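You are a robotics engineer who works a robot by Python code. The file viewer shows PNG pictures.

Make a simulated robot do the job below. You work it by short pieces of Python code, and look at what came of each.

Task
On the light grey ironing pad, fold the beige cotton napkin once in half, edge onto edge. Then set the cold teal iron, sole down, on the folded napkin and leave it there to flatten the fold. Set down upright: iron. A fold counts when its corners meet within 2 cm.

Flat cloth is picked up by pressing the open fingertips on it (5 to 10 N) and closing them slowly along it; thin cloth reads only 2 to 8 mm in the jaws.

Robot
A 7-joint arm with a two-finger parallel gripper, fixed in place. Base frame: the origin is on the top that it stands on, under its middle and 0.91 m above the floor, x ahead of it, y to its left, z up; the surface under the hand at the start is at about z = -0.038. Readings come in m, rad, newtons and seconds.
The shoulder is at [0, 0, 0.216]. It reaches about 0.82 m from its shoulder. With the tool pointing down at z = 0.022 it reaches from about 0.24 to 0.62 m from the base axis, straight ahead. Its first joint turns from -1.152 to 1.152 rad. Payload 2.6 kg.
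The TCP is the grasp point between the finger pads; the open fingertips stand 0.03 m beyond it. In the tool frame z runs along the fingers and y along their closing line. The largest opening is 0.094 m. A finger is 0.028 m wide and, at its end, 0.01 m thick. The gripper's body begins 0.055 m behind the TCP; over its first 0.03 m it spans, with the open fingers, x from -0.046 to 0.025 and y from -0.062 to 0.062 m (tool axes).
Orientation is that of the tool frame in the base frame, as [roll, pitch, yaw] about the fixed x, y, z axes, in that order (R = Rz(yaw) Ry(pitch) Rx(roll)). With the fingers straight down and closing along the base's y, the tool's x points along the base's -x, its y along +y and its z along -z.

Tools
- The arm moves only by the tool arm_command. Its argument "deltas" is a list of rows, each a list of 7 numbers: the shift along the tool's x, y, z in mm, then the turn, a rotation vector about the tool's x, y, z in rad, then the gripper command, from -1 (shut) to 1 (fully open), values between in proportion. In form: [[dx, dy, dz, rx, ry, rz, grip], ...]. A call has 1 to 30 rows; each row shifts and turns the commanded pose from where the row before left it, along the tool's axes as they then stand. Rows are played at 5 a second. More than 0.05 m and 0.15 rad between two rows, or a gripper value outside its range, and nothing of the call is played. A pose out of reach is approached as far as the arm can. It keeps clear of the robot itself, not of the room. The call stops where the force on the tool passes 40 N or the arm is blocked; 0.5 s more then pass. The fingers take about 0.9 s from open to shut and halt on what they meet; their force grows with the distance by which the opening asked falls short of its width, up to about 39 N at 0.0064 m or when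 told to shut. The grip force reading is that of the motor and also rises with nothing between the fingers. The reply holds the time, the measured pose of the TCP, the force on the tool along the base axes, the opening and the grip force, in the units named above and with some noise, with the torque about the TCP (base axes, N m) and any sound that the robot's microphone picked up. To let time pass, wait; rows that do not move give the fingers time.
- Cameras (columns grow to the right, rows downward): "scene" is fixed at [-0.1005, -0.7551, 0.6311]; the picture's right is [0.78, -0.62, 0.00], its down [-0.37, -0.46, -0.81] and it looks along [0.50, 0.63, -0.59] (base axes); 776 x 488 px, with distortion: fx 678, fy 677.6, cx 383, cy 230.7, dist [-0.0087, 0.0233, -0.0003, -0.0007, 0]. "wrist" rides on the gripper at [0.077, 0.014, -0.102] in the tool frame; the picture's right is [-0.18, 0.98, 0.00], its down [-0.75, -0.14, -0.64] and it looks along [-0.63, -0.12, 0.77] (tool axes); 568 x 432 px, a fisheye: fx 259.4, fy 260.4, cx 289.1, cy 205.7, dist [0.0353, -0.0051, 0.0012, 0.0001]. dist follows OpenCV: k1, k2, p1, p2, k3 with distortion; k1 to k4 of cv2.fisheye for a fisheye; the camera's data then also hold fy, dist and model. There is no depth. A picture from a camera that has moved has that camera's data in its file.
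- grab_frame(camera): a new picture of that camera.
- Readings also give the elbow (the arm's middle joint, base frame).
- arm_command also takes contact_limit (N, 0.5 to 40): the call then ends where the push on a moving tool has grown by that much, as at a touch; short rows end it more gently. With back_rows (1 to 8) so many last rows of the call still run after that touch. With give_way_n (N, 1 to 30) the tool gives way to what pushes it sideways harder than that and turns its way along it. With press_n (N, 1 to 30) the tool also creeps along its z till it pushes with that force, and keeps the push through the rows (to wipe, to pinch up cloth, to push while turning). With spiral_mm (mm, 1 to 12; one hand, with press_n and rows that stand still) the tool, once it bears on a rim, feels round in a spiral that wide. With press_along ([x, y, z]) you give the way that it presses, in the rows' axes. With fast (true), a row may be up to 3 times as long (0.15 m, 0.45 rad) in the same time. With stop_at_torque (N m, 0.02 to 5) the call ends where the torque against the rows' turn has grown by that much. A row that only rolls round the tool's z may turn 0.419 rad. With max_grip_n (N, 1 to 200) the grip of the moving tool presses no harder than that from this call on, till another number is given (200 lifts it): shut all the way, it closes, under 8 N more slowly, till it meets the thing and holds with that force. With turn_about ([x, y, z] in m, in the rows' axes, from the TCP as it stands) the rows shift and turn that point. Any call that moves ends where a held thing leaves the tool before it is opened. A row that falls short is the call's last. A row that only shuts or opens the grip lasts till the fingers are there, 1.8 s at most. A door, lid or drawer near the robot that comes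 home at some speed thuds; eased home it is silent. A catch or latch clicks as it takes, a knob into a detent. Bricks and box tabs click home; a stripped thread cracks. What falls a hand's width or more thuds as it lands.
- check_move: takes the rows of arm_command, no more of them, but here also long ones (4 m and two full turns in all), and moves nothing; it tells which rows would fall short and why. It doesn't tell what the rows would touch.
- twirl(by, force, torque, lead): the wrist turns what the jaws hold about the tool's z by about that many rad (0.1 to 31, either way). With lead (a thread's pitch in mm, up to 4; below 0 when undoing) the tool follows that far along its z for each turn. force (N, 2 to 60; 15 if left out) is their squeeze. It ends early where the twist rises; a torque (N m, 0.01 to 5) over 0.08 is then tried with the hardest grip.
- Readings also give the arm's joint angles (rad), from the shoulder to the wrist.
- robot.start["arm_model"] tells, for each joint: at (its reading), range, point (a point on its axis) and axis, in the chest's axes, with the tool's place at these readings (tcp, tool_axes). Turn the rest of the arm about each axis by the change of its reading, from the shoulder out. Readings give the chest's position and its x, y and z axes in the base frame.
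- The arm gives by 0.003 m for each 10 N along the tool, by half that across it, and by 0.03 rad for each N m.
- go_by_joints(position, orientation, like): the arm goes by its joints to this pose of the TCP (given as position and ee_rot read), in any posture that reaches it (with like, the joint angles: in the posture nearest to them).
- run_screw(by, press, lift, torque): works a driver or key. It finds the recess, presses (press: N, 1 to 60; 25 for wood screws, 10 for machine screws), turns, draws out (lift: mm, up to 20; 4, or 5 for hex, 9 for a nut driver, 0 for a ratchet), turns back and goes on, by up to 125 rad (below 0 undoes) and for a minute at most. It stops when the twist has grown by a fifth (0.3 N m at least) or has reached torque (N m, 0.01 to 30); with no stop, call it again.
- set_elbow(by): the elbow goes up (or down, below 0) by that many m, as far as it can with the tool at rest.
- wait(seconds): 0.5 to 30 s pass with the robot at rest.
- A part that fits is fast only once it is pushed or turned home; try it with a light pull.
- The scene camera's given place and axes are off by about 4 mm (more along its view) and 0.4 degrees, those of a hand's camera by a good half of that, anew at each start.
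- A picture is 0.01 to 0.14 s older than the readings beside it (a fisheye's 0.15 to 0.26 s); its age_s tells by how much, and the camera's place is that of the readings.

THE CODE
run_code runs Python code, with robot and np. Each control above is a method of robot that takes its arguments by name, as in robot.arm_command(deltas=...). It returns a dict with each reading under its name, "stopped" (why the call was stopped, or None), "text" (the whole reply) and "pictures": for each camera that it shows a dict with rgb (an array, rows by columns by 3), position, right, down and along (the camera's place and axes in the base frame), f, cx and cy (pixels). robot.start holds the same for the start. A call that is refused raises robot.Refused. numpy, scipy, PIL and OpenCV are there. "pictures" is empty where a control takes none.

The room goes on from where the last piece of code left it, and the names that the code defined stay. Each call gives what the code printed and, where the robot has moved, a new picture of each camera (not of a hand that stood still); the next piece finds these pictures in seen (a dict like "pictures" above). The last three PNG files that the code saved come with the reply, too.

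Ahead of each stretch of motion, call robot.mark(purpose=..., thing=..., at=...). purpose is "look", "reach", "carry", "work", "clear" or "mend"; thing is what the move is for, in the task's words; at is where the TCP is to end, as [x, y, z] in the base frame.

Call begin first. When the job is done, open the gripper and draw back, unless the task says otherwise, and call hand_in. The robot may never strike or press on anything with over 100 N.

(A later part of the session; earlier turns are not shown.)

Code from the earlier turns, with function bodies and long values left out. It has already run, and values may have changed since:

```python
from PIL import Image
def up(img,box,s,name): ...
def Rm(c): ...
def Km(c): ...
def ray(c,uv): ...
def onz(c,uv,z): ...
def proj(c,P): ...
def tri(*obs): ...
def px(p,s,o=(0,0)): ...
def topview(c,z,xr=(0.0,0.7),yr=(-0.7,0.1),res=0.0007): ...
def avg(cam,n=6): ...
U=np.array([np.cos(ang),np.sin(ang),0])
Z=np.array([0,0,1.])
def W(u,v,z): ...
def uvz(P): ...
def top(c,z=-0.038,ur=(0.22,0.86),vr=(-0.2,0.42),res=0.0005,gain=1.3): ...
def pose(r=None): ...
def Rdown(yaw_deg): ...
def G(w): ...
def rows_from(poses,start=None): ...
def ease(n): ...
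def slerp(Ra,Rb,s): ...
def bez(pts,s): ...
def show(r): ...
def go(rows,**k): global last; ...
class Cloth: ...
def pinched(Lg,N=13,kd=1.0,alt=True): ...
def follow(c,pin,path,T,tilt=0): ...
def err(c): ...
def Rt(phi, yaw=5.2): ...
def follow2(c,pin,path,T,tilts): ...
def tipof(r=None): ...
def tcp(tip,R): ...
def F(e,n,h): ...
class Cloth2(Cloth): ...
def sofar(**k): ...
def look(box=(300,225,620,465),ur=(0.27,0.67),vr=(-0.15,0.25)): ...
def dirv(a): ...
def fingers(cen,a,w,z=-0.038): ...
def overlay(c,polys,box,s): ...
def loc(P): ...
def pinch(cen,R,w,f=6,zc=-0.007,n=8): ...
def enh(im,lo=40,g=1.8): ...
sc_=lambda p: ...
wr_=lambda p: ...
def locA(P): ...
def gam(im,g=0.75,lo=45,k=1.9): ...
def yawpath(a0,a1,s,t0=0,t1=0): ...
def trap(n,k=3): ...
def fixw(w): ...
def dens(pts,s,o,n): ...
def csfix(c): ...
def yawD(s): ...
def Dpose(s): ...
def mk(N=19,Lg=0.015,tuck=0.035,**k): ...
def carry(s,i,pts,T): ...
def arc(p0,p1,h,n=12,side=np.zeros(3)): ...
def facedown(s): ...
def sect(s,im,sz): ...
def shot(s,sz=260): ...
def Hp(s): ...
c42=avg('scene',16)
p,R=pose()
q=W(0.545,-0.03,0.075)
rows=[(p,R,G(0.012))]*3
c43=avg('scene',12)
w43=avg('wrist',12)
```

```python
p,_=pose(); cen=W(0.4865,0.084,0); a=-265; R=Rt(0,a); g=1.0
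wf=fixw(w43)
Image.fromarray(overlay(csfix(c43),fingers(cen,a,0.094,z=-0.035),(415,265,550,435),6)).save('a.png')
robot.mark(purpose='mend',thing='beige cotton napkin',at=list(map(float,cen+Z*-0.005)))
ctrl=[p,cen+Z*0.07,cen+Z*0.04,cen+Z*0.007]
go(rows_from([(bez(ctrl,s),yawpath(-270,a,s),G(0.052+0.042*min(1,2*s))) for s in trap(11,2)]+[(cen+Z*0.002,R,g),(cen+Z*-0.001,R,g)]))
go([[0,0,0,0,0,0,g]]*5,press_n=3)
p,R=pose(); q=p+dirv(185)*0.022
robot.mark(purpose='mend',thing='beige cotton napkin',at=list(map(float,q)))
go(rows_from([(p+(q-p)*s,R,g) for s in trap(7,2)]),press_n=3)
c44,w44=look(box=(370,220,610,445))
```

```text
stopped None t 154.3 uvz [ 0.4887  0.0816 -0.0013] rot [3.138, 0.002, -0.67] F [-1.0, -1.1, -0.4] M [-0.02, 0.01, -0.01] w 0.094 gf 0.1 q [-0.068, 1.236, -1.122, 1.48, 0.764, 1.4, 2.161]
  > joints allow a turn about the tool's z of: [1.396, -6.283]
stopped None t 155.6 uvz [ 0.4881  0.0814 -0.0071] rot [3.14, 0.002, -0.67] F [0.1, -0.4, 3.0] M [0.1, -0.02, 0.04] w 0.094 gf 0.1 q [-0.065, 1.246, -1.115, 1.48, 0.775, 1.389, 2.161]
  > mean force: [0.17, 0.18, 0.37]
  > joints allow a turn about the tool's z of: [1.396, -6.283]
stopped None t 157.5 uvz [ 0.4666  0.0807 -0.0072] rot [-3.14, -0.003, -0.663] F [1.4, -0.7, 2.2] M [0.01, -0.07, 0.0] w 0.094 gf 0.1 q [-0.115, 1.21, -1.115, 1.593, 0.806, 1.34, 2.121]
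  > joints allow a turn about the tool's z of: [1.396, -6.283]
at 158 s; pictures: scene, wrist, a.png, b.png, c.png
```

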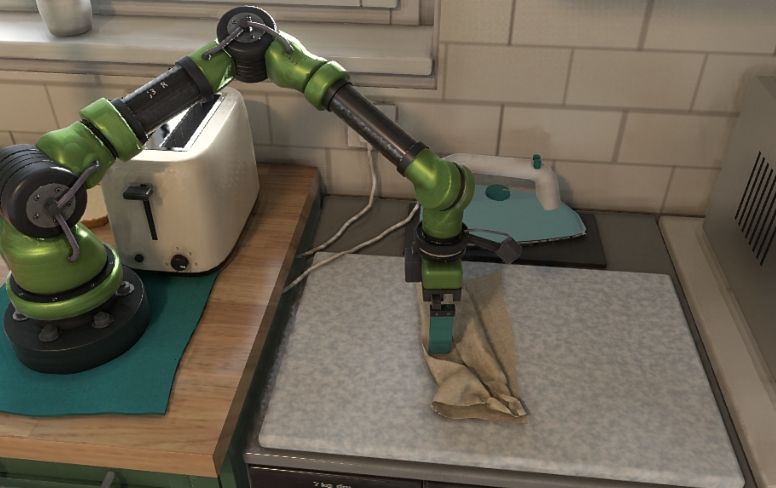

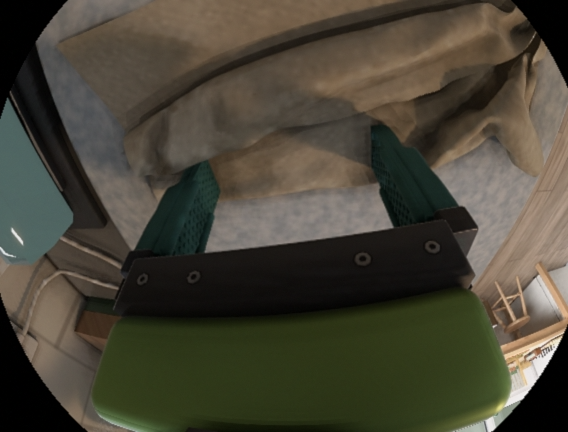

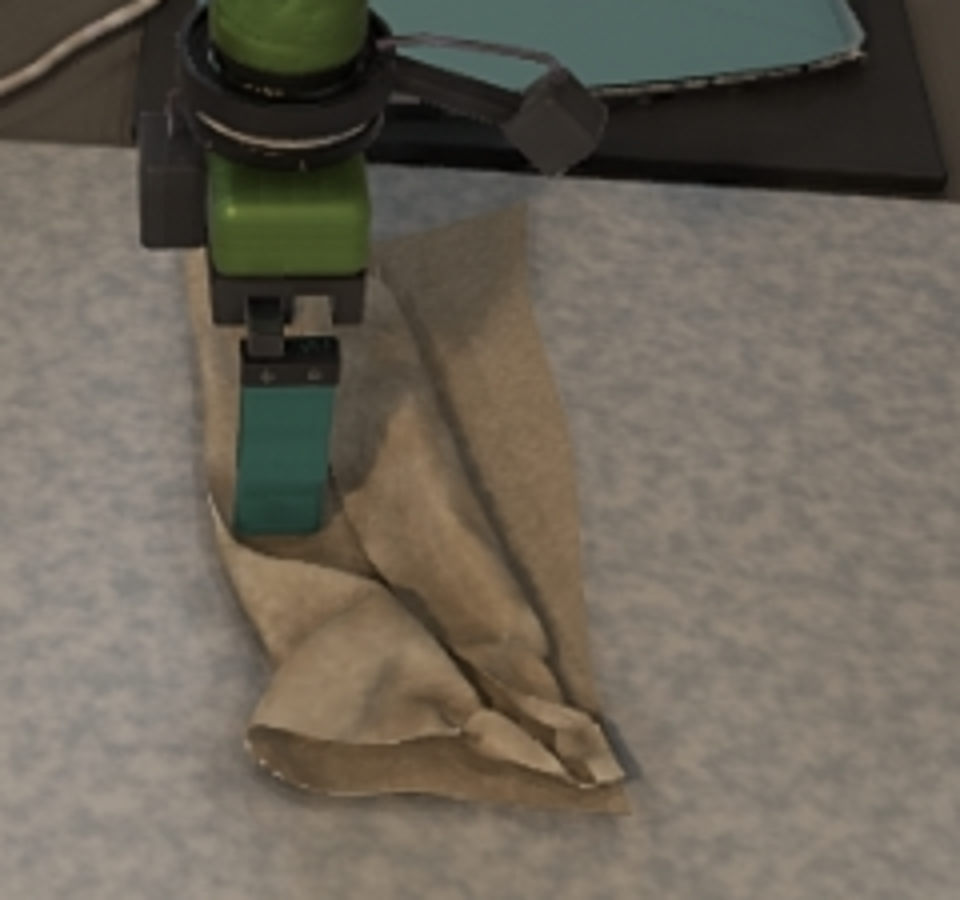

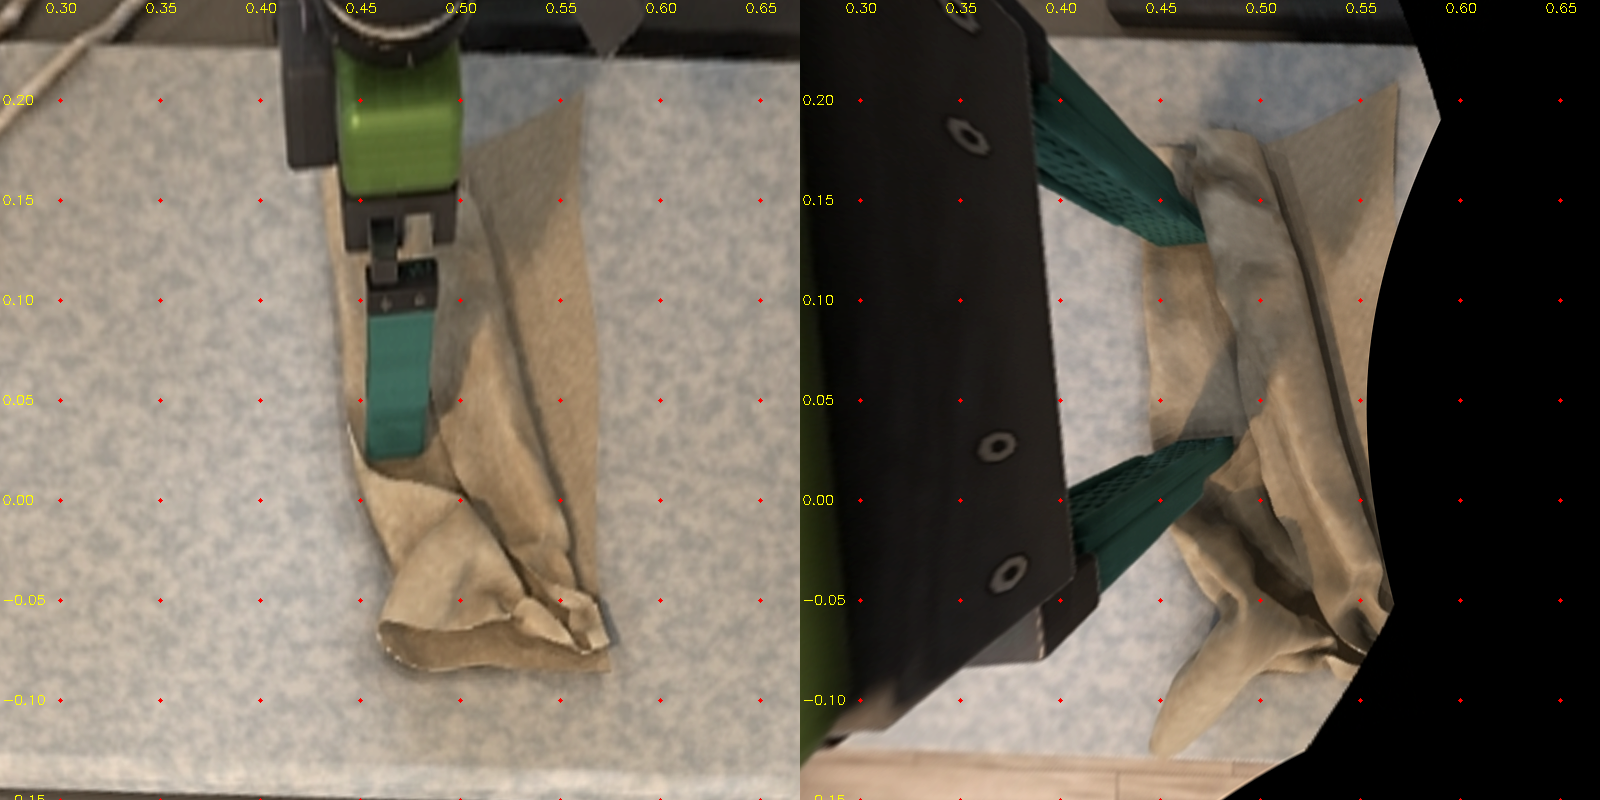

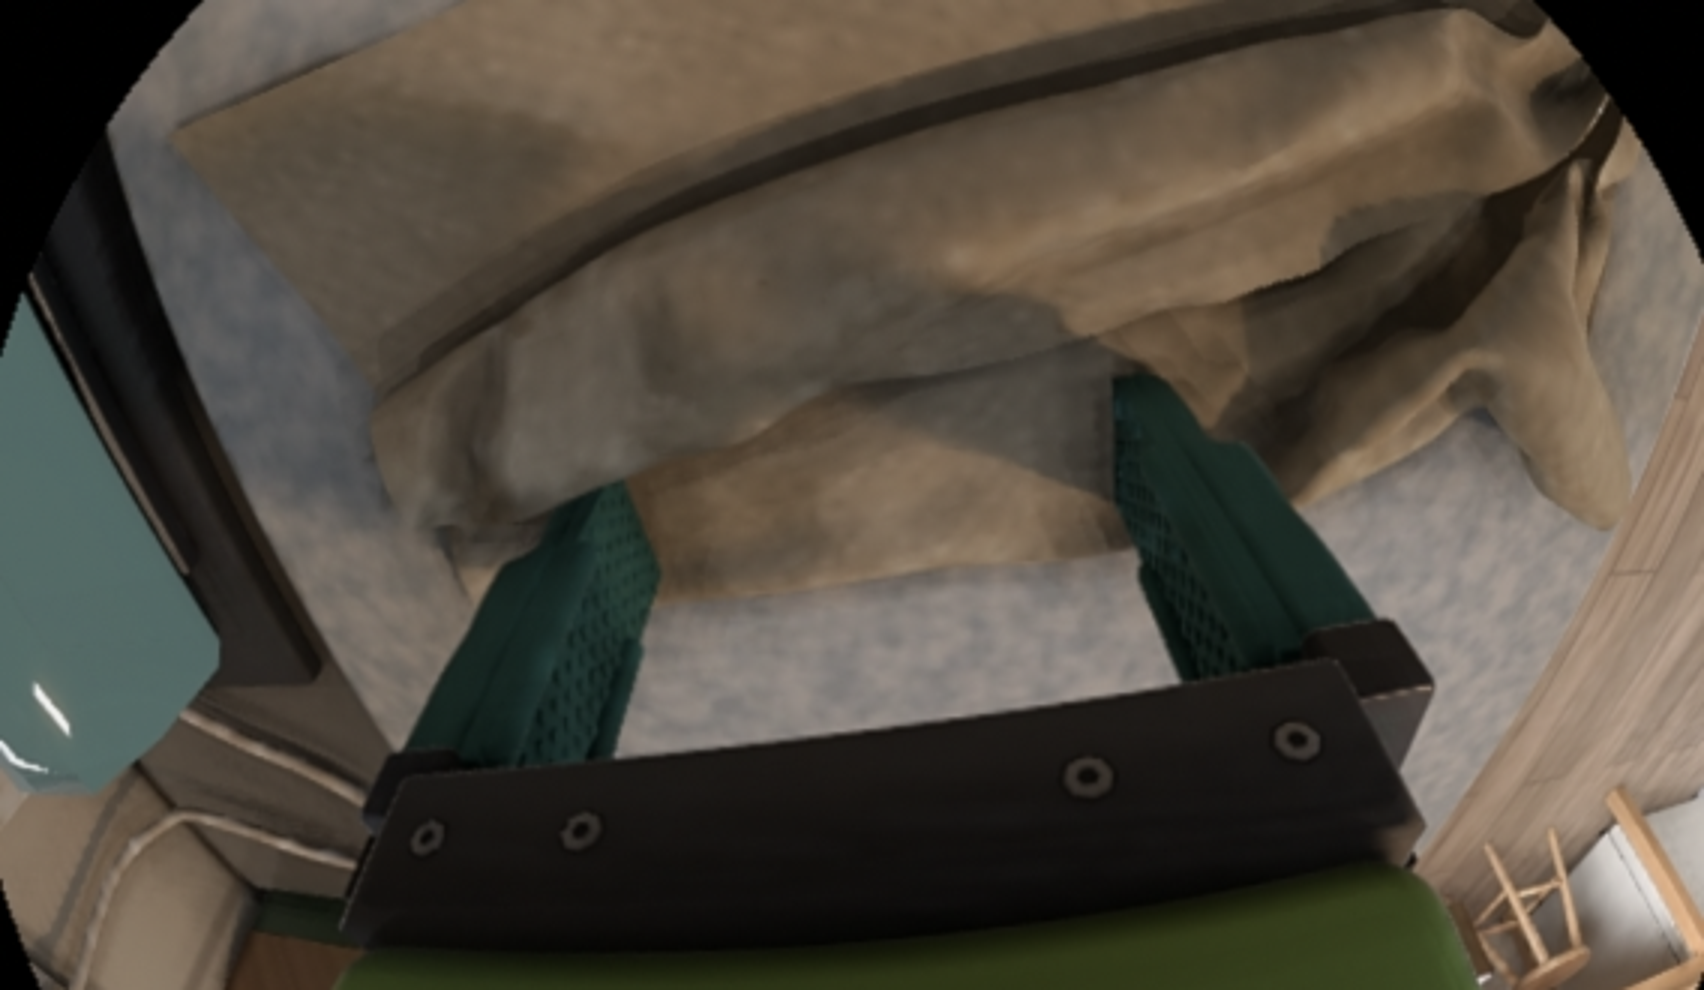

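```python
def spread(a,w0,w1,sign,f=3,n=14,extra=0):
    # opens from w0 to w1; the finger on the -sign*dirv(a) side stays where it is
    p,R=pose(); ws=np.linspace(w0,w1,n+1)
    poses=[(p+dirv(a)*sign*(ws[max(i-1,0)]-w0)/2,R,G(ws[min(i,n)])) for i in range(1,n+3)]
    poses[-1]=(p+dirv(a)*sign*(w1-w0)/2,R,G(w1)); poses[-2]=poses[-1]
    robot.mark(purpose='mend',thing='beige cotton napkin',at=list(map(float,poses[-1][0])))
    go(rows_from(poses),press_n=f)
p,_=pose(); cen=W(0.477,0.055,0); a=-172; R=Rt(0,a)
robot.mark(purpose='mend',thing='beige cotton napkin',at=list(map(float,cen+Z*-0.006)))
ctrl=[p,p+Z*0.06,cen+Z*0.06-U*0.006,cen+Z*0.006]
rows=[]
for s in trap(20,2):
    k=np.clip((s-0.14)/0.68,0,1)
    rows.append((bez(ctrl,s),yawpath(-265,a,k),1 if s<0.16 else -1))
go(rows_from(rows+[(cen+Z*0.001,R,-1),(cen+Z*-0.003,R,-1)]))
go([[0,0,0,0,0,0,-1]]*5,press_n=3)
c45,w45=look(box=(370,220,610,445))
```

```text
stopped None t 162.4 uvz [ 0.4772  0.0532 -0.0023] rot [-3.14, 0.004, 0.954] F [0.0, 0.3, 0.2] M [0.02, 0.04, -0.01] w 0.0 gf 28.9 q [0.143, 0.988, -0.744, 1.56, 0.499, 1.072, 0.737]
  > joints allow a turn about the tool's z of: [3.142, -4.712]
stopped None t 163.7 uvz [ 0.4762  0.053  -0.0069] rot [-3.14, 0.004, 0.954] F [-0.3, 0.2, 2.5] M [0.02, 0.03, -0.02] w 0.0 gf 28.6 q [0.145, 0.993, -0.74, 1.56, 0.504, 1.066, 0.737]
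  > mean force: [-0.58, 0.56, 1.9]
  > joints allow a turn about the tool's z of: [3.142, -4.712]
at 164 s; pictures: scene, wrist, a.png, b.png, c.png
```

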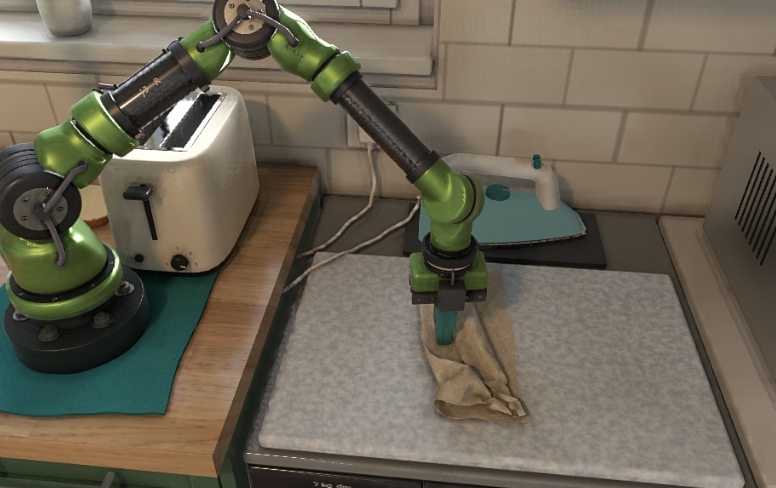

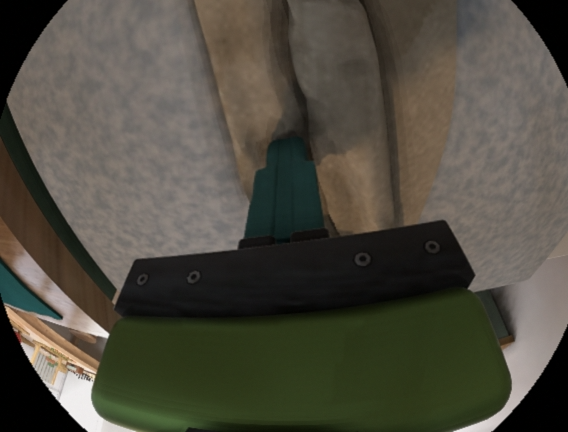

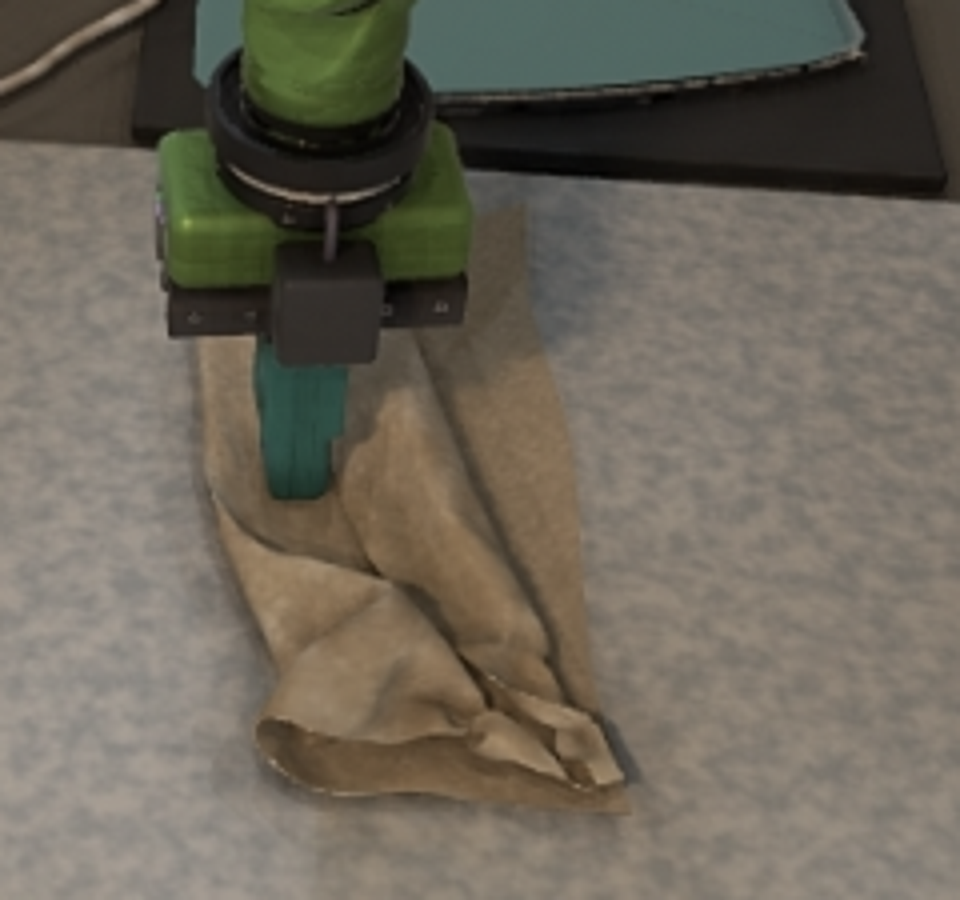

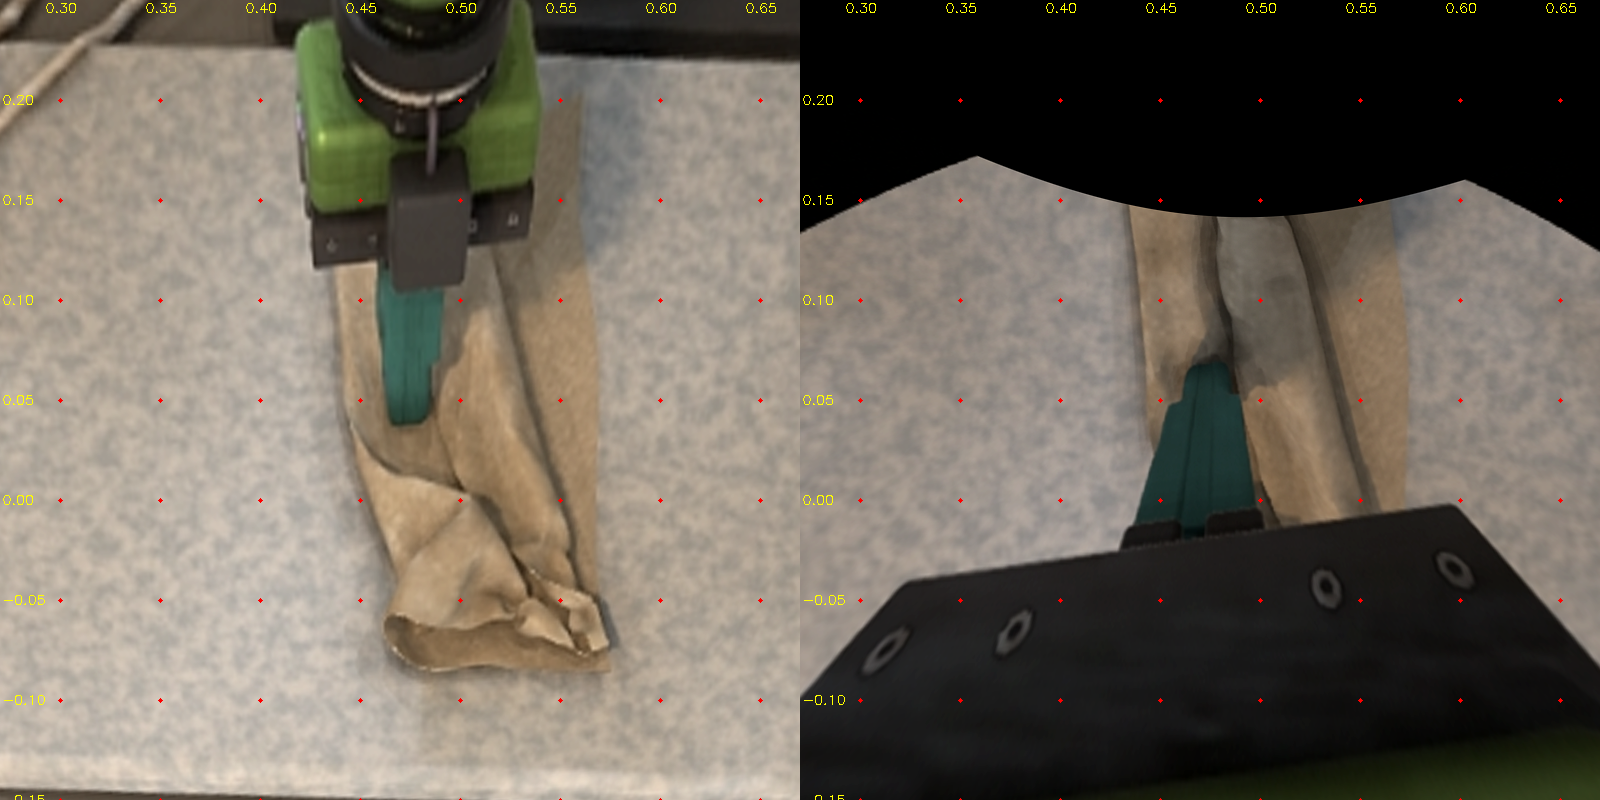

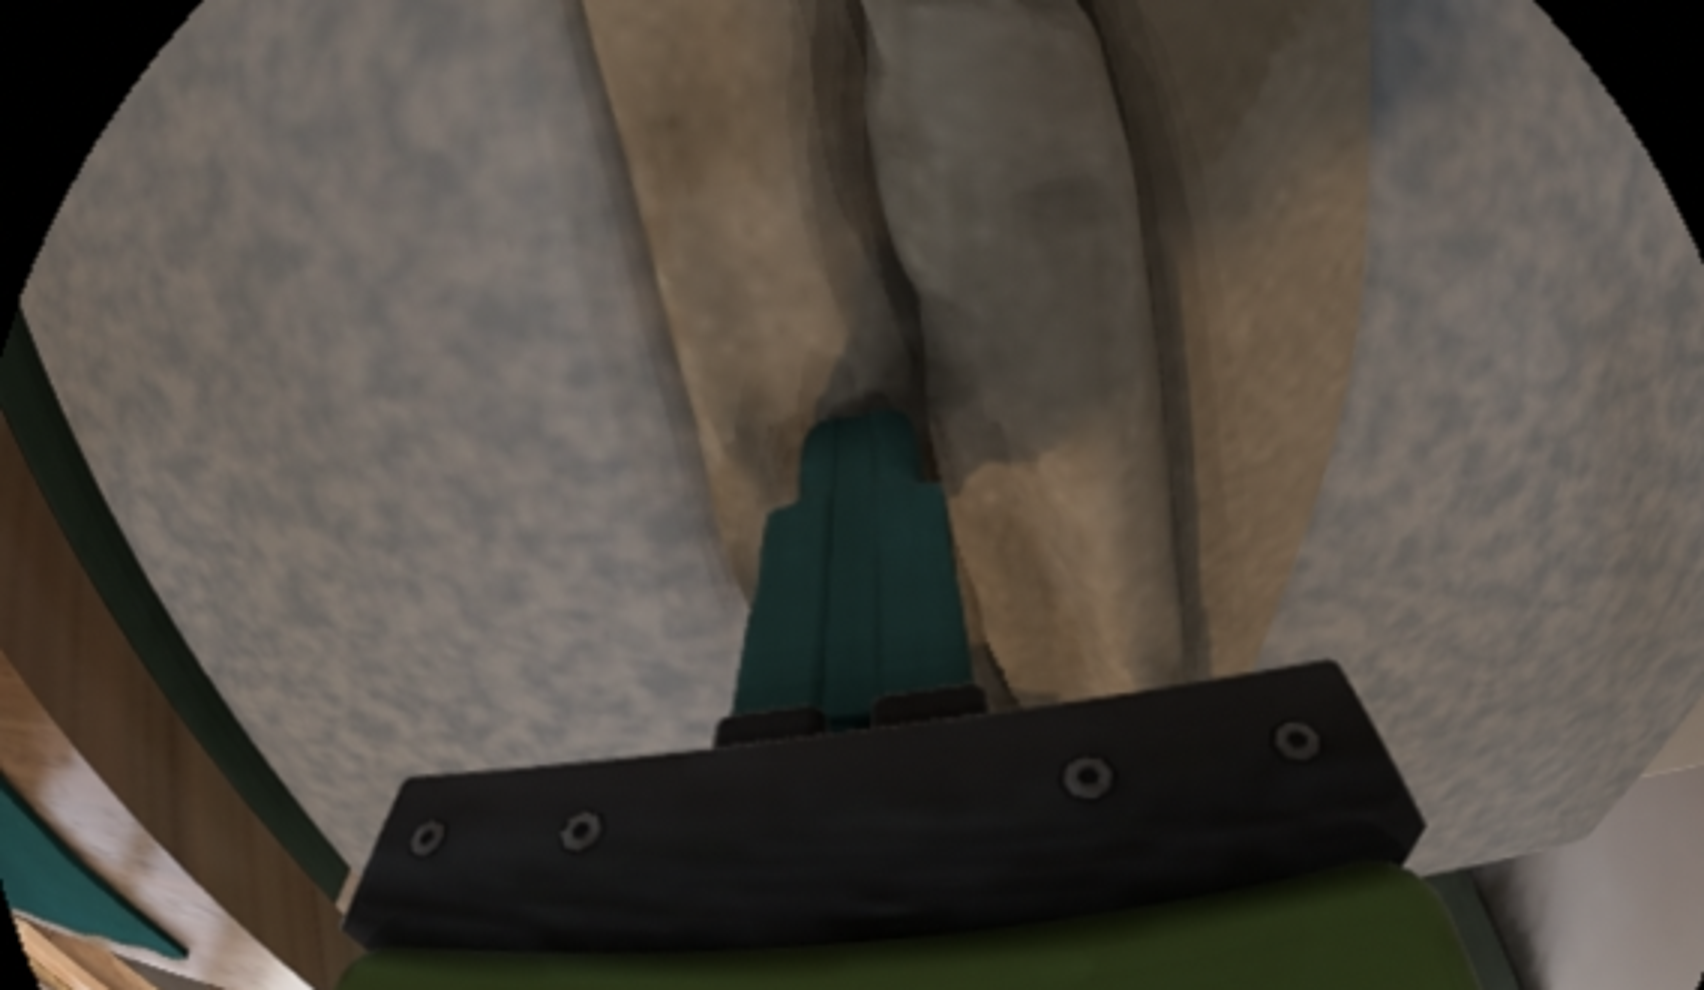

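```python
spread(8,0.0,0.094,+1,f=3,n=14)
c46,w46=look(box=(370,220,610,445))
```

```text
Traceback (most recent call last):
  File "code84", line 1, in <module>
    spread(8,0.0,0.094,+1,f=3,n=14)
    ~~~~~~^^^^^^^^^^^^^^^^^^^^^^^^^
  File "code83", line 4, in spread
    poses=[(p+dirv(a)*sign*(ws[max(i-1,0)]-w0)/2,R,G(ws[min(i,n)])) for i in range(1,n+3)]
                            ~~^^^^^^^^^^^^
IndexError: index 15 is out of bounds for axis 0 with size 15
at 164 s; pictures: none, as the robot has not moved
```

```python
def spread(a,w0,w1,sign,f=3,n=14):
    p,R=pose(); ws=np.linspace(w0,w1,n+1)
    poses=[(p+dirv(a)*sign*(ws[min(i-1,n)]-w0)/2,R,G(ws[min(i,n)])) for i in range(1,n+3)]
    robot.mark(purpose='mend',thing='beige cotton napkin',at=list(map(float,poses[-1][0])))
    go(rows_from(poses),press_n=f)
spread(8,0.0,0.094,+1,f=3,n=14)
c46,w46=look(box=(370,220,610,445))
```

```text
stopped None t 167.5 uvz [ 0.5224  0.0602 -0.0069] rot [-3.141, -0.002, 0.952] F [-2.2, 1.6, 4.6] M [-0.04, -0.06, 0.0] w 0.0937 gf 0.1 q [0.222, 1.101, -0.733, 1.304, 0.443, 1.204, 0.78]
  > joints allow a turn about the tool's z of: [2.793, -4.538]
at 168 s; pictures: scene, wrist, a.png, b.png, c.png
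```

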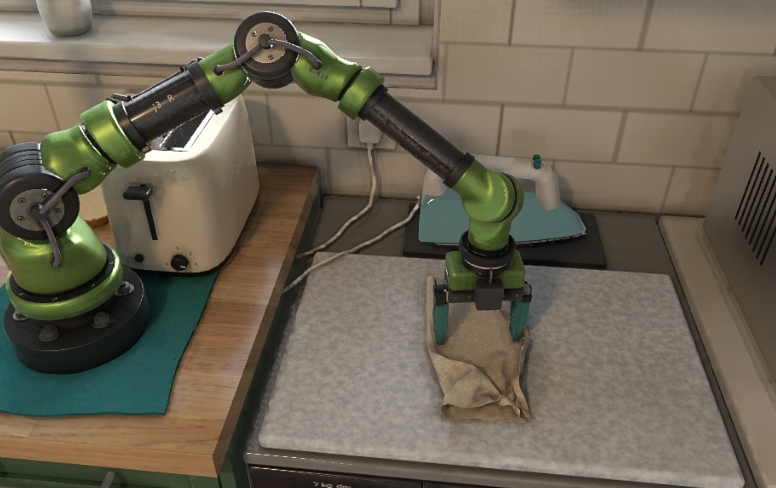

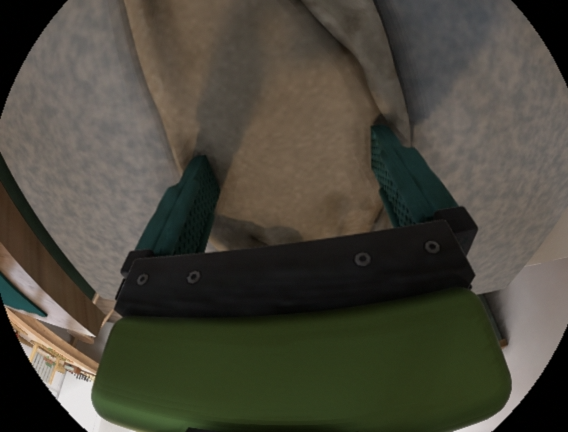

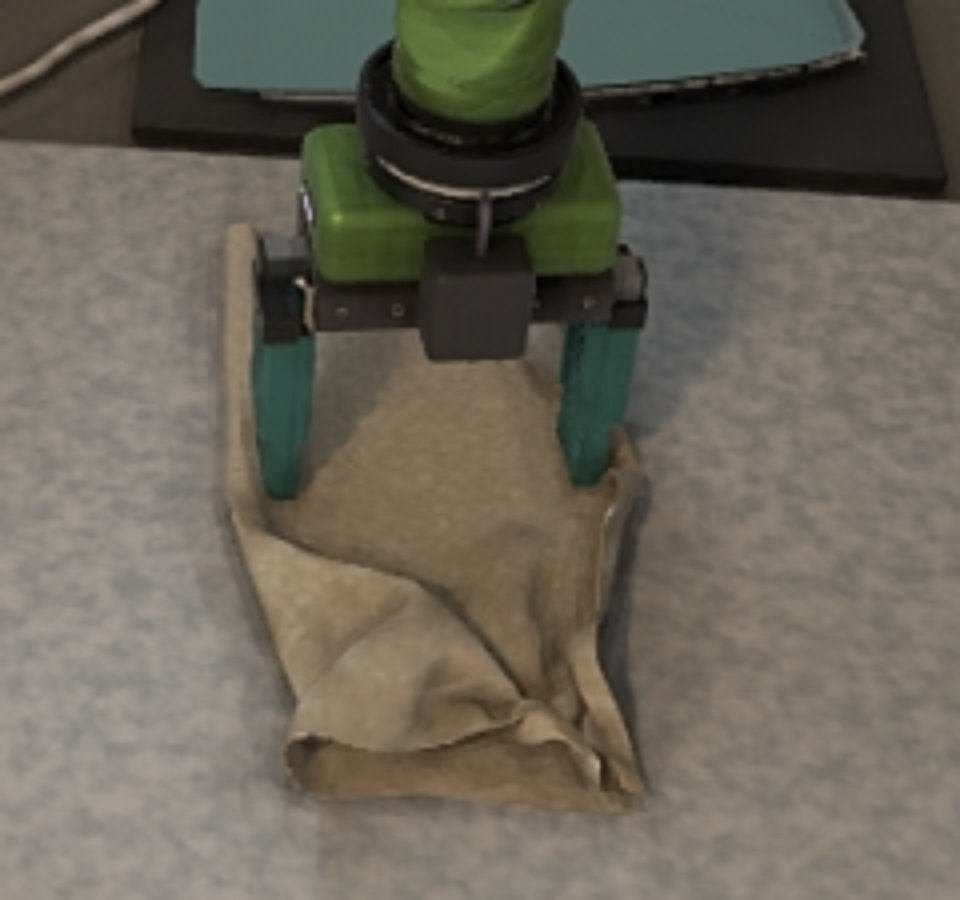

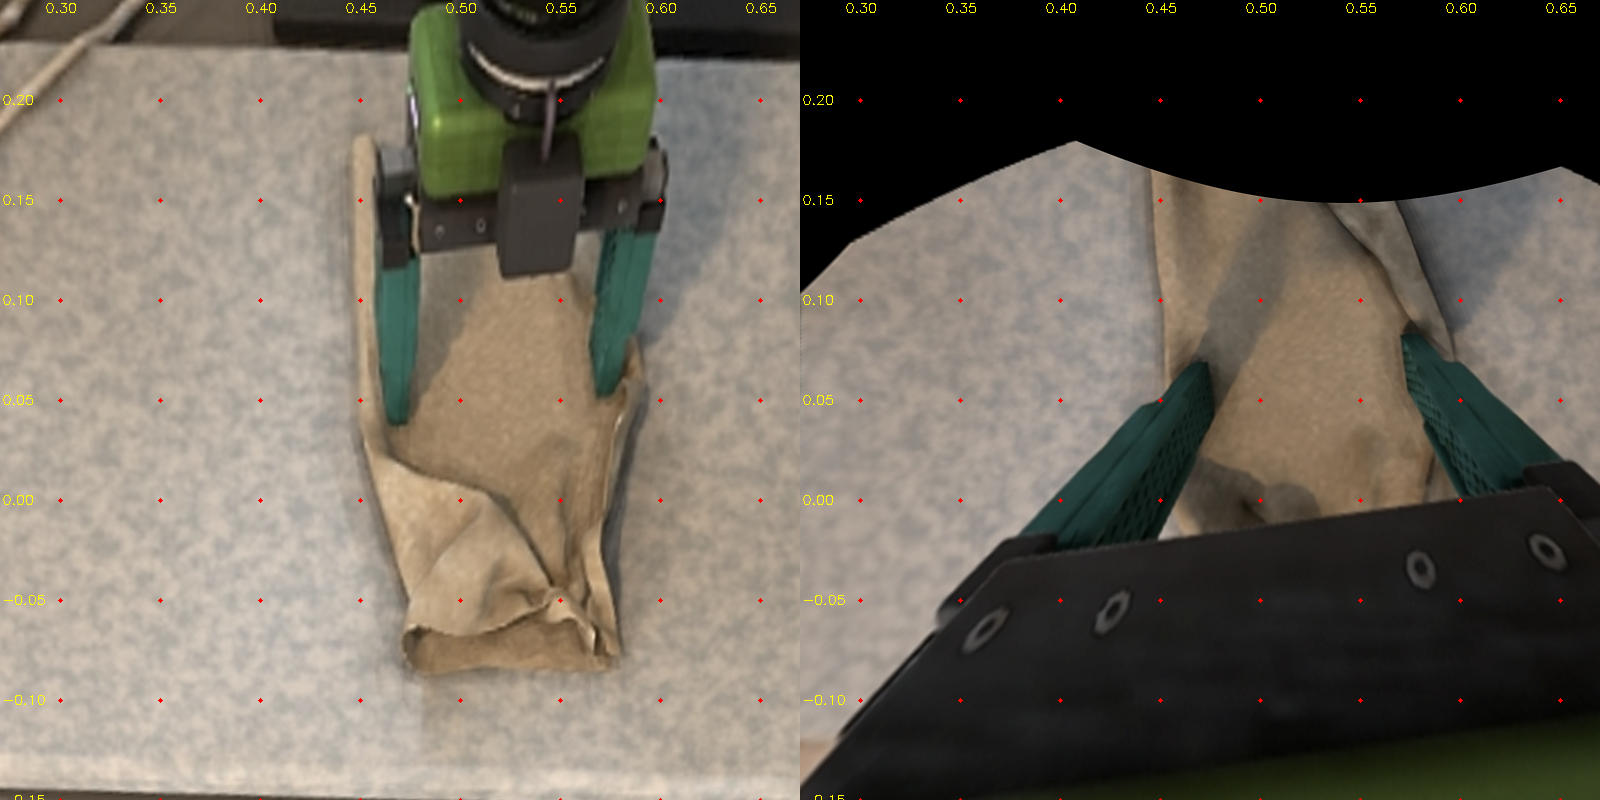

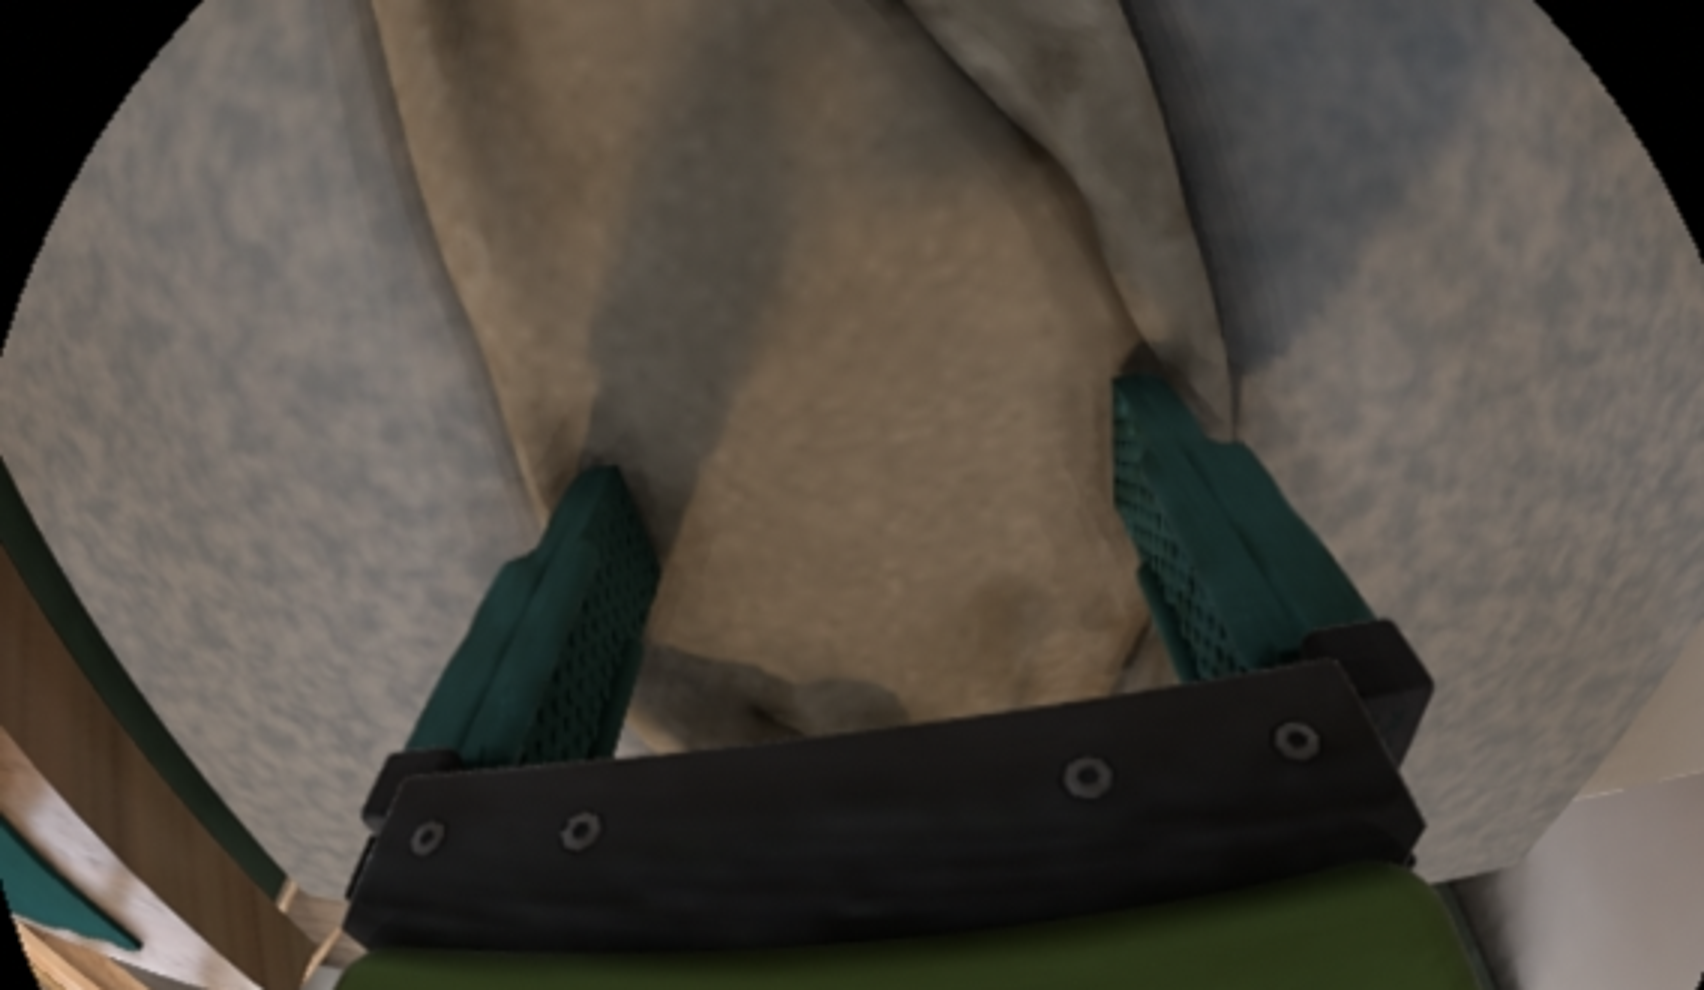

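```python
p,R=pose(); q=W(0.515,0.135,0.07)
robot.mark(purpose='mend',thing='beige cotton napkin',at=list(map(float,q)))
go(rows_from([(bez([p,p+Z*0.06,q],s),yawpath(-172,-165,s),1 if s>0.3 else G(0.088)) for s in trap(9,3)]))
c47,w47=look(box=(370,220,610,445))
```

```text
stopped None t 169.6 uvz [0.5145 0.1344 0.0709] rot [-3.138, 0.007, 1.08] F [-0.5, -0.1, -0.6] M [-0.02, -0.02, 0.03] w 0.0941 gf 0.1 q [0.075, 0.977, -0.763, 1.25, 0.274, 1.381, 0.803]
  > joints allow a turn about the tool's z of: [3.142, -4.363]
at 170 s; pictures: scene, wrist, a.png, b.png, c.png
```

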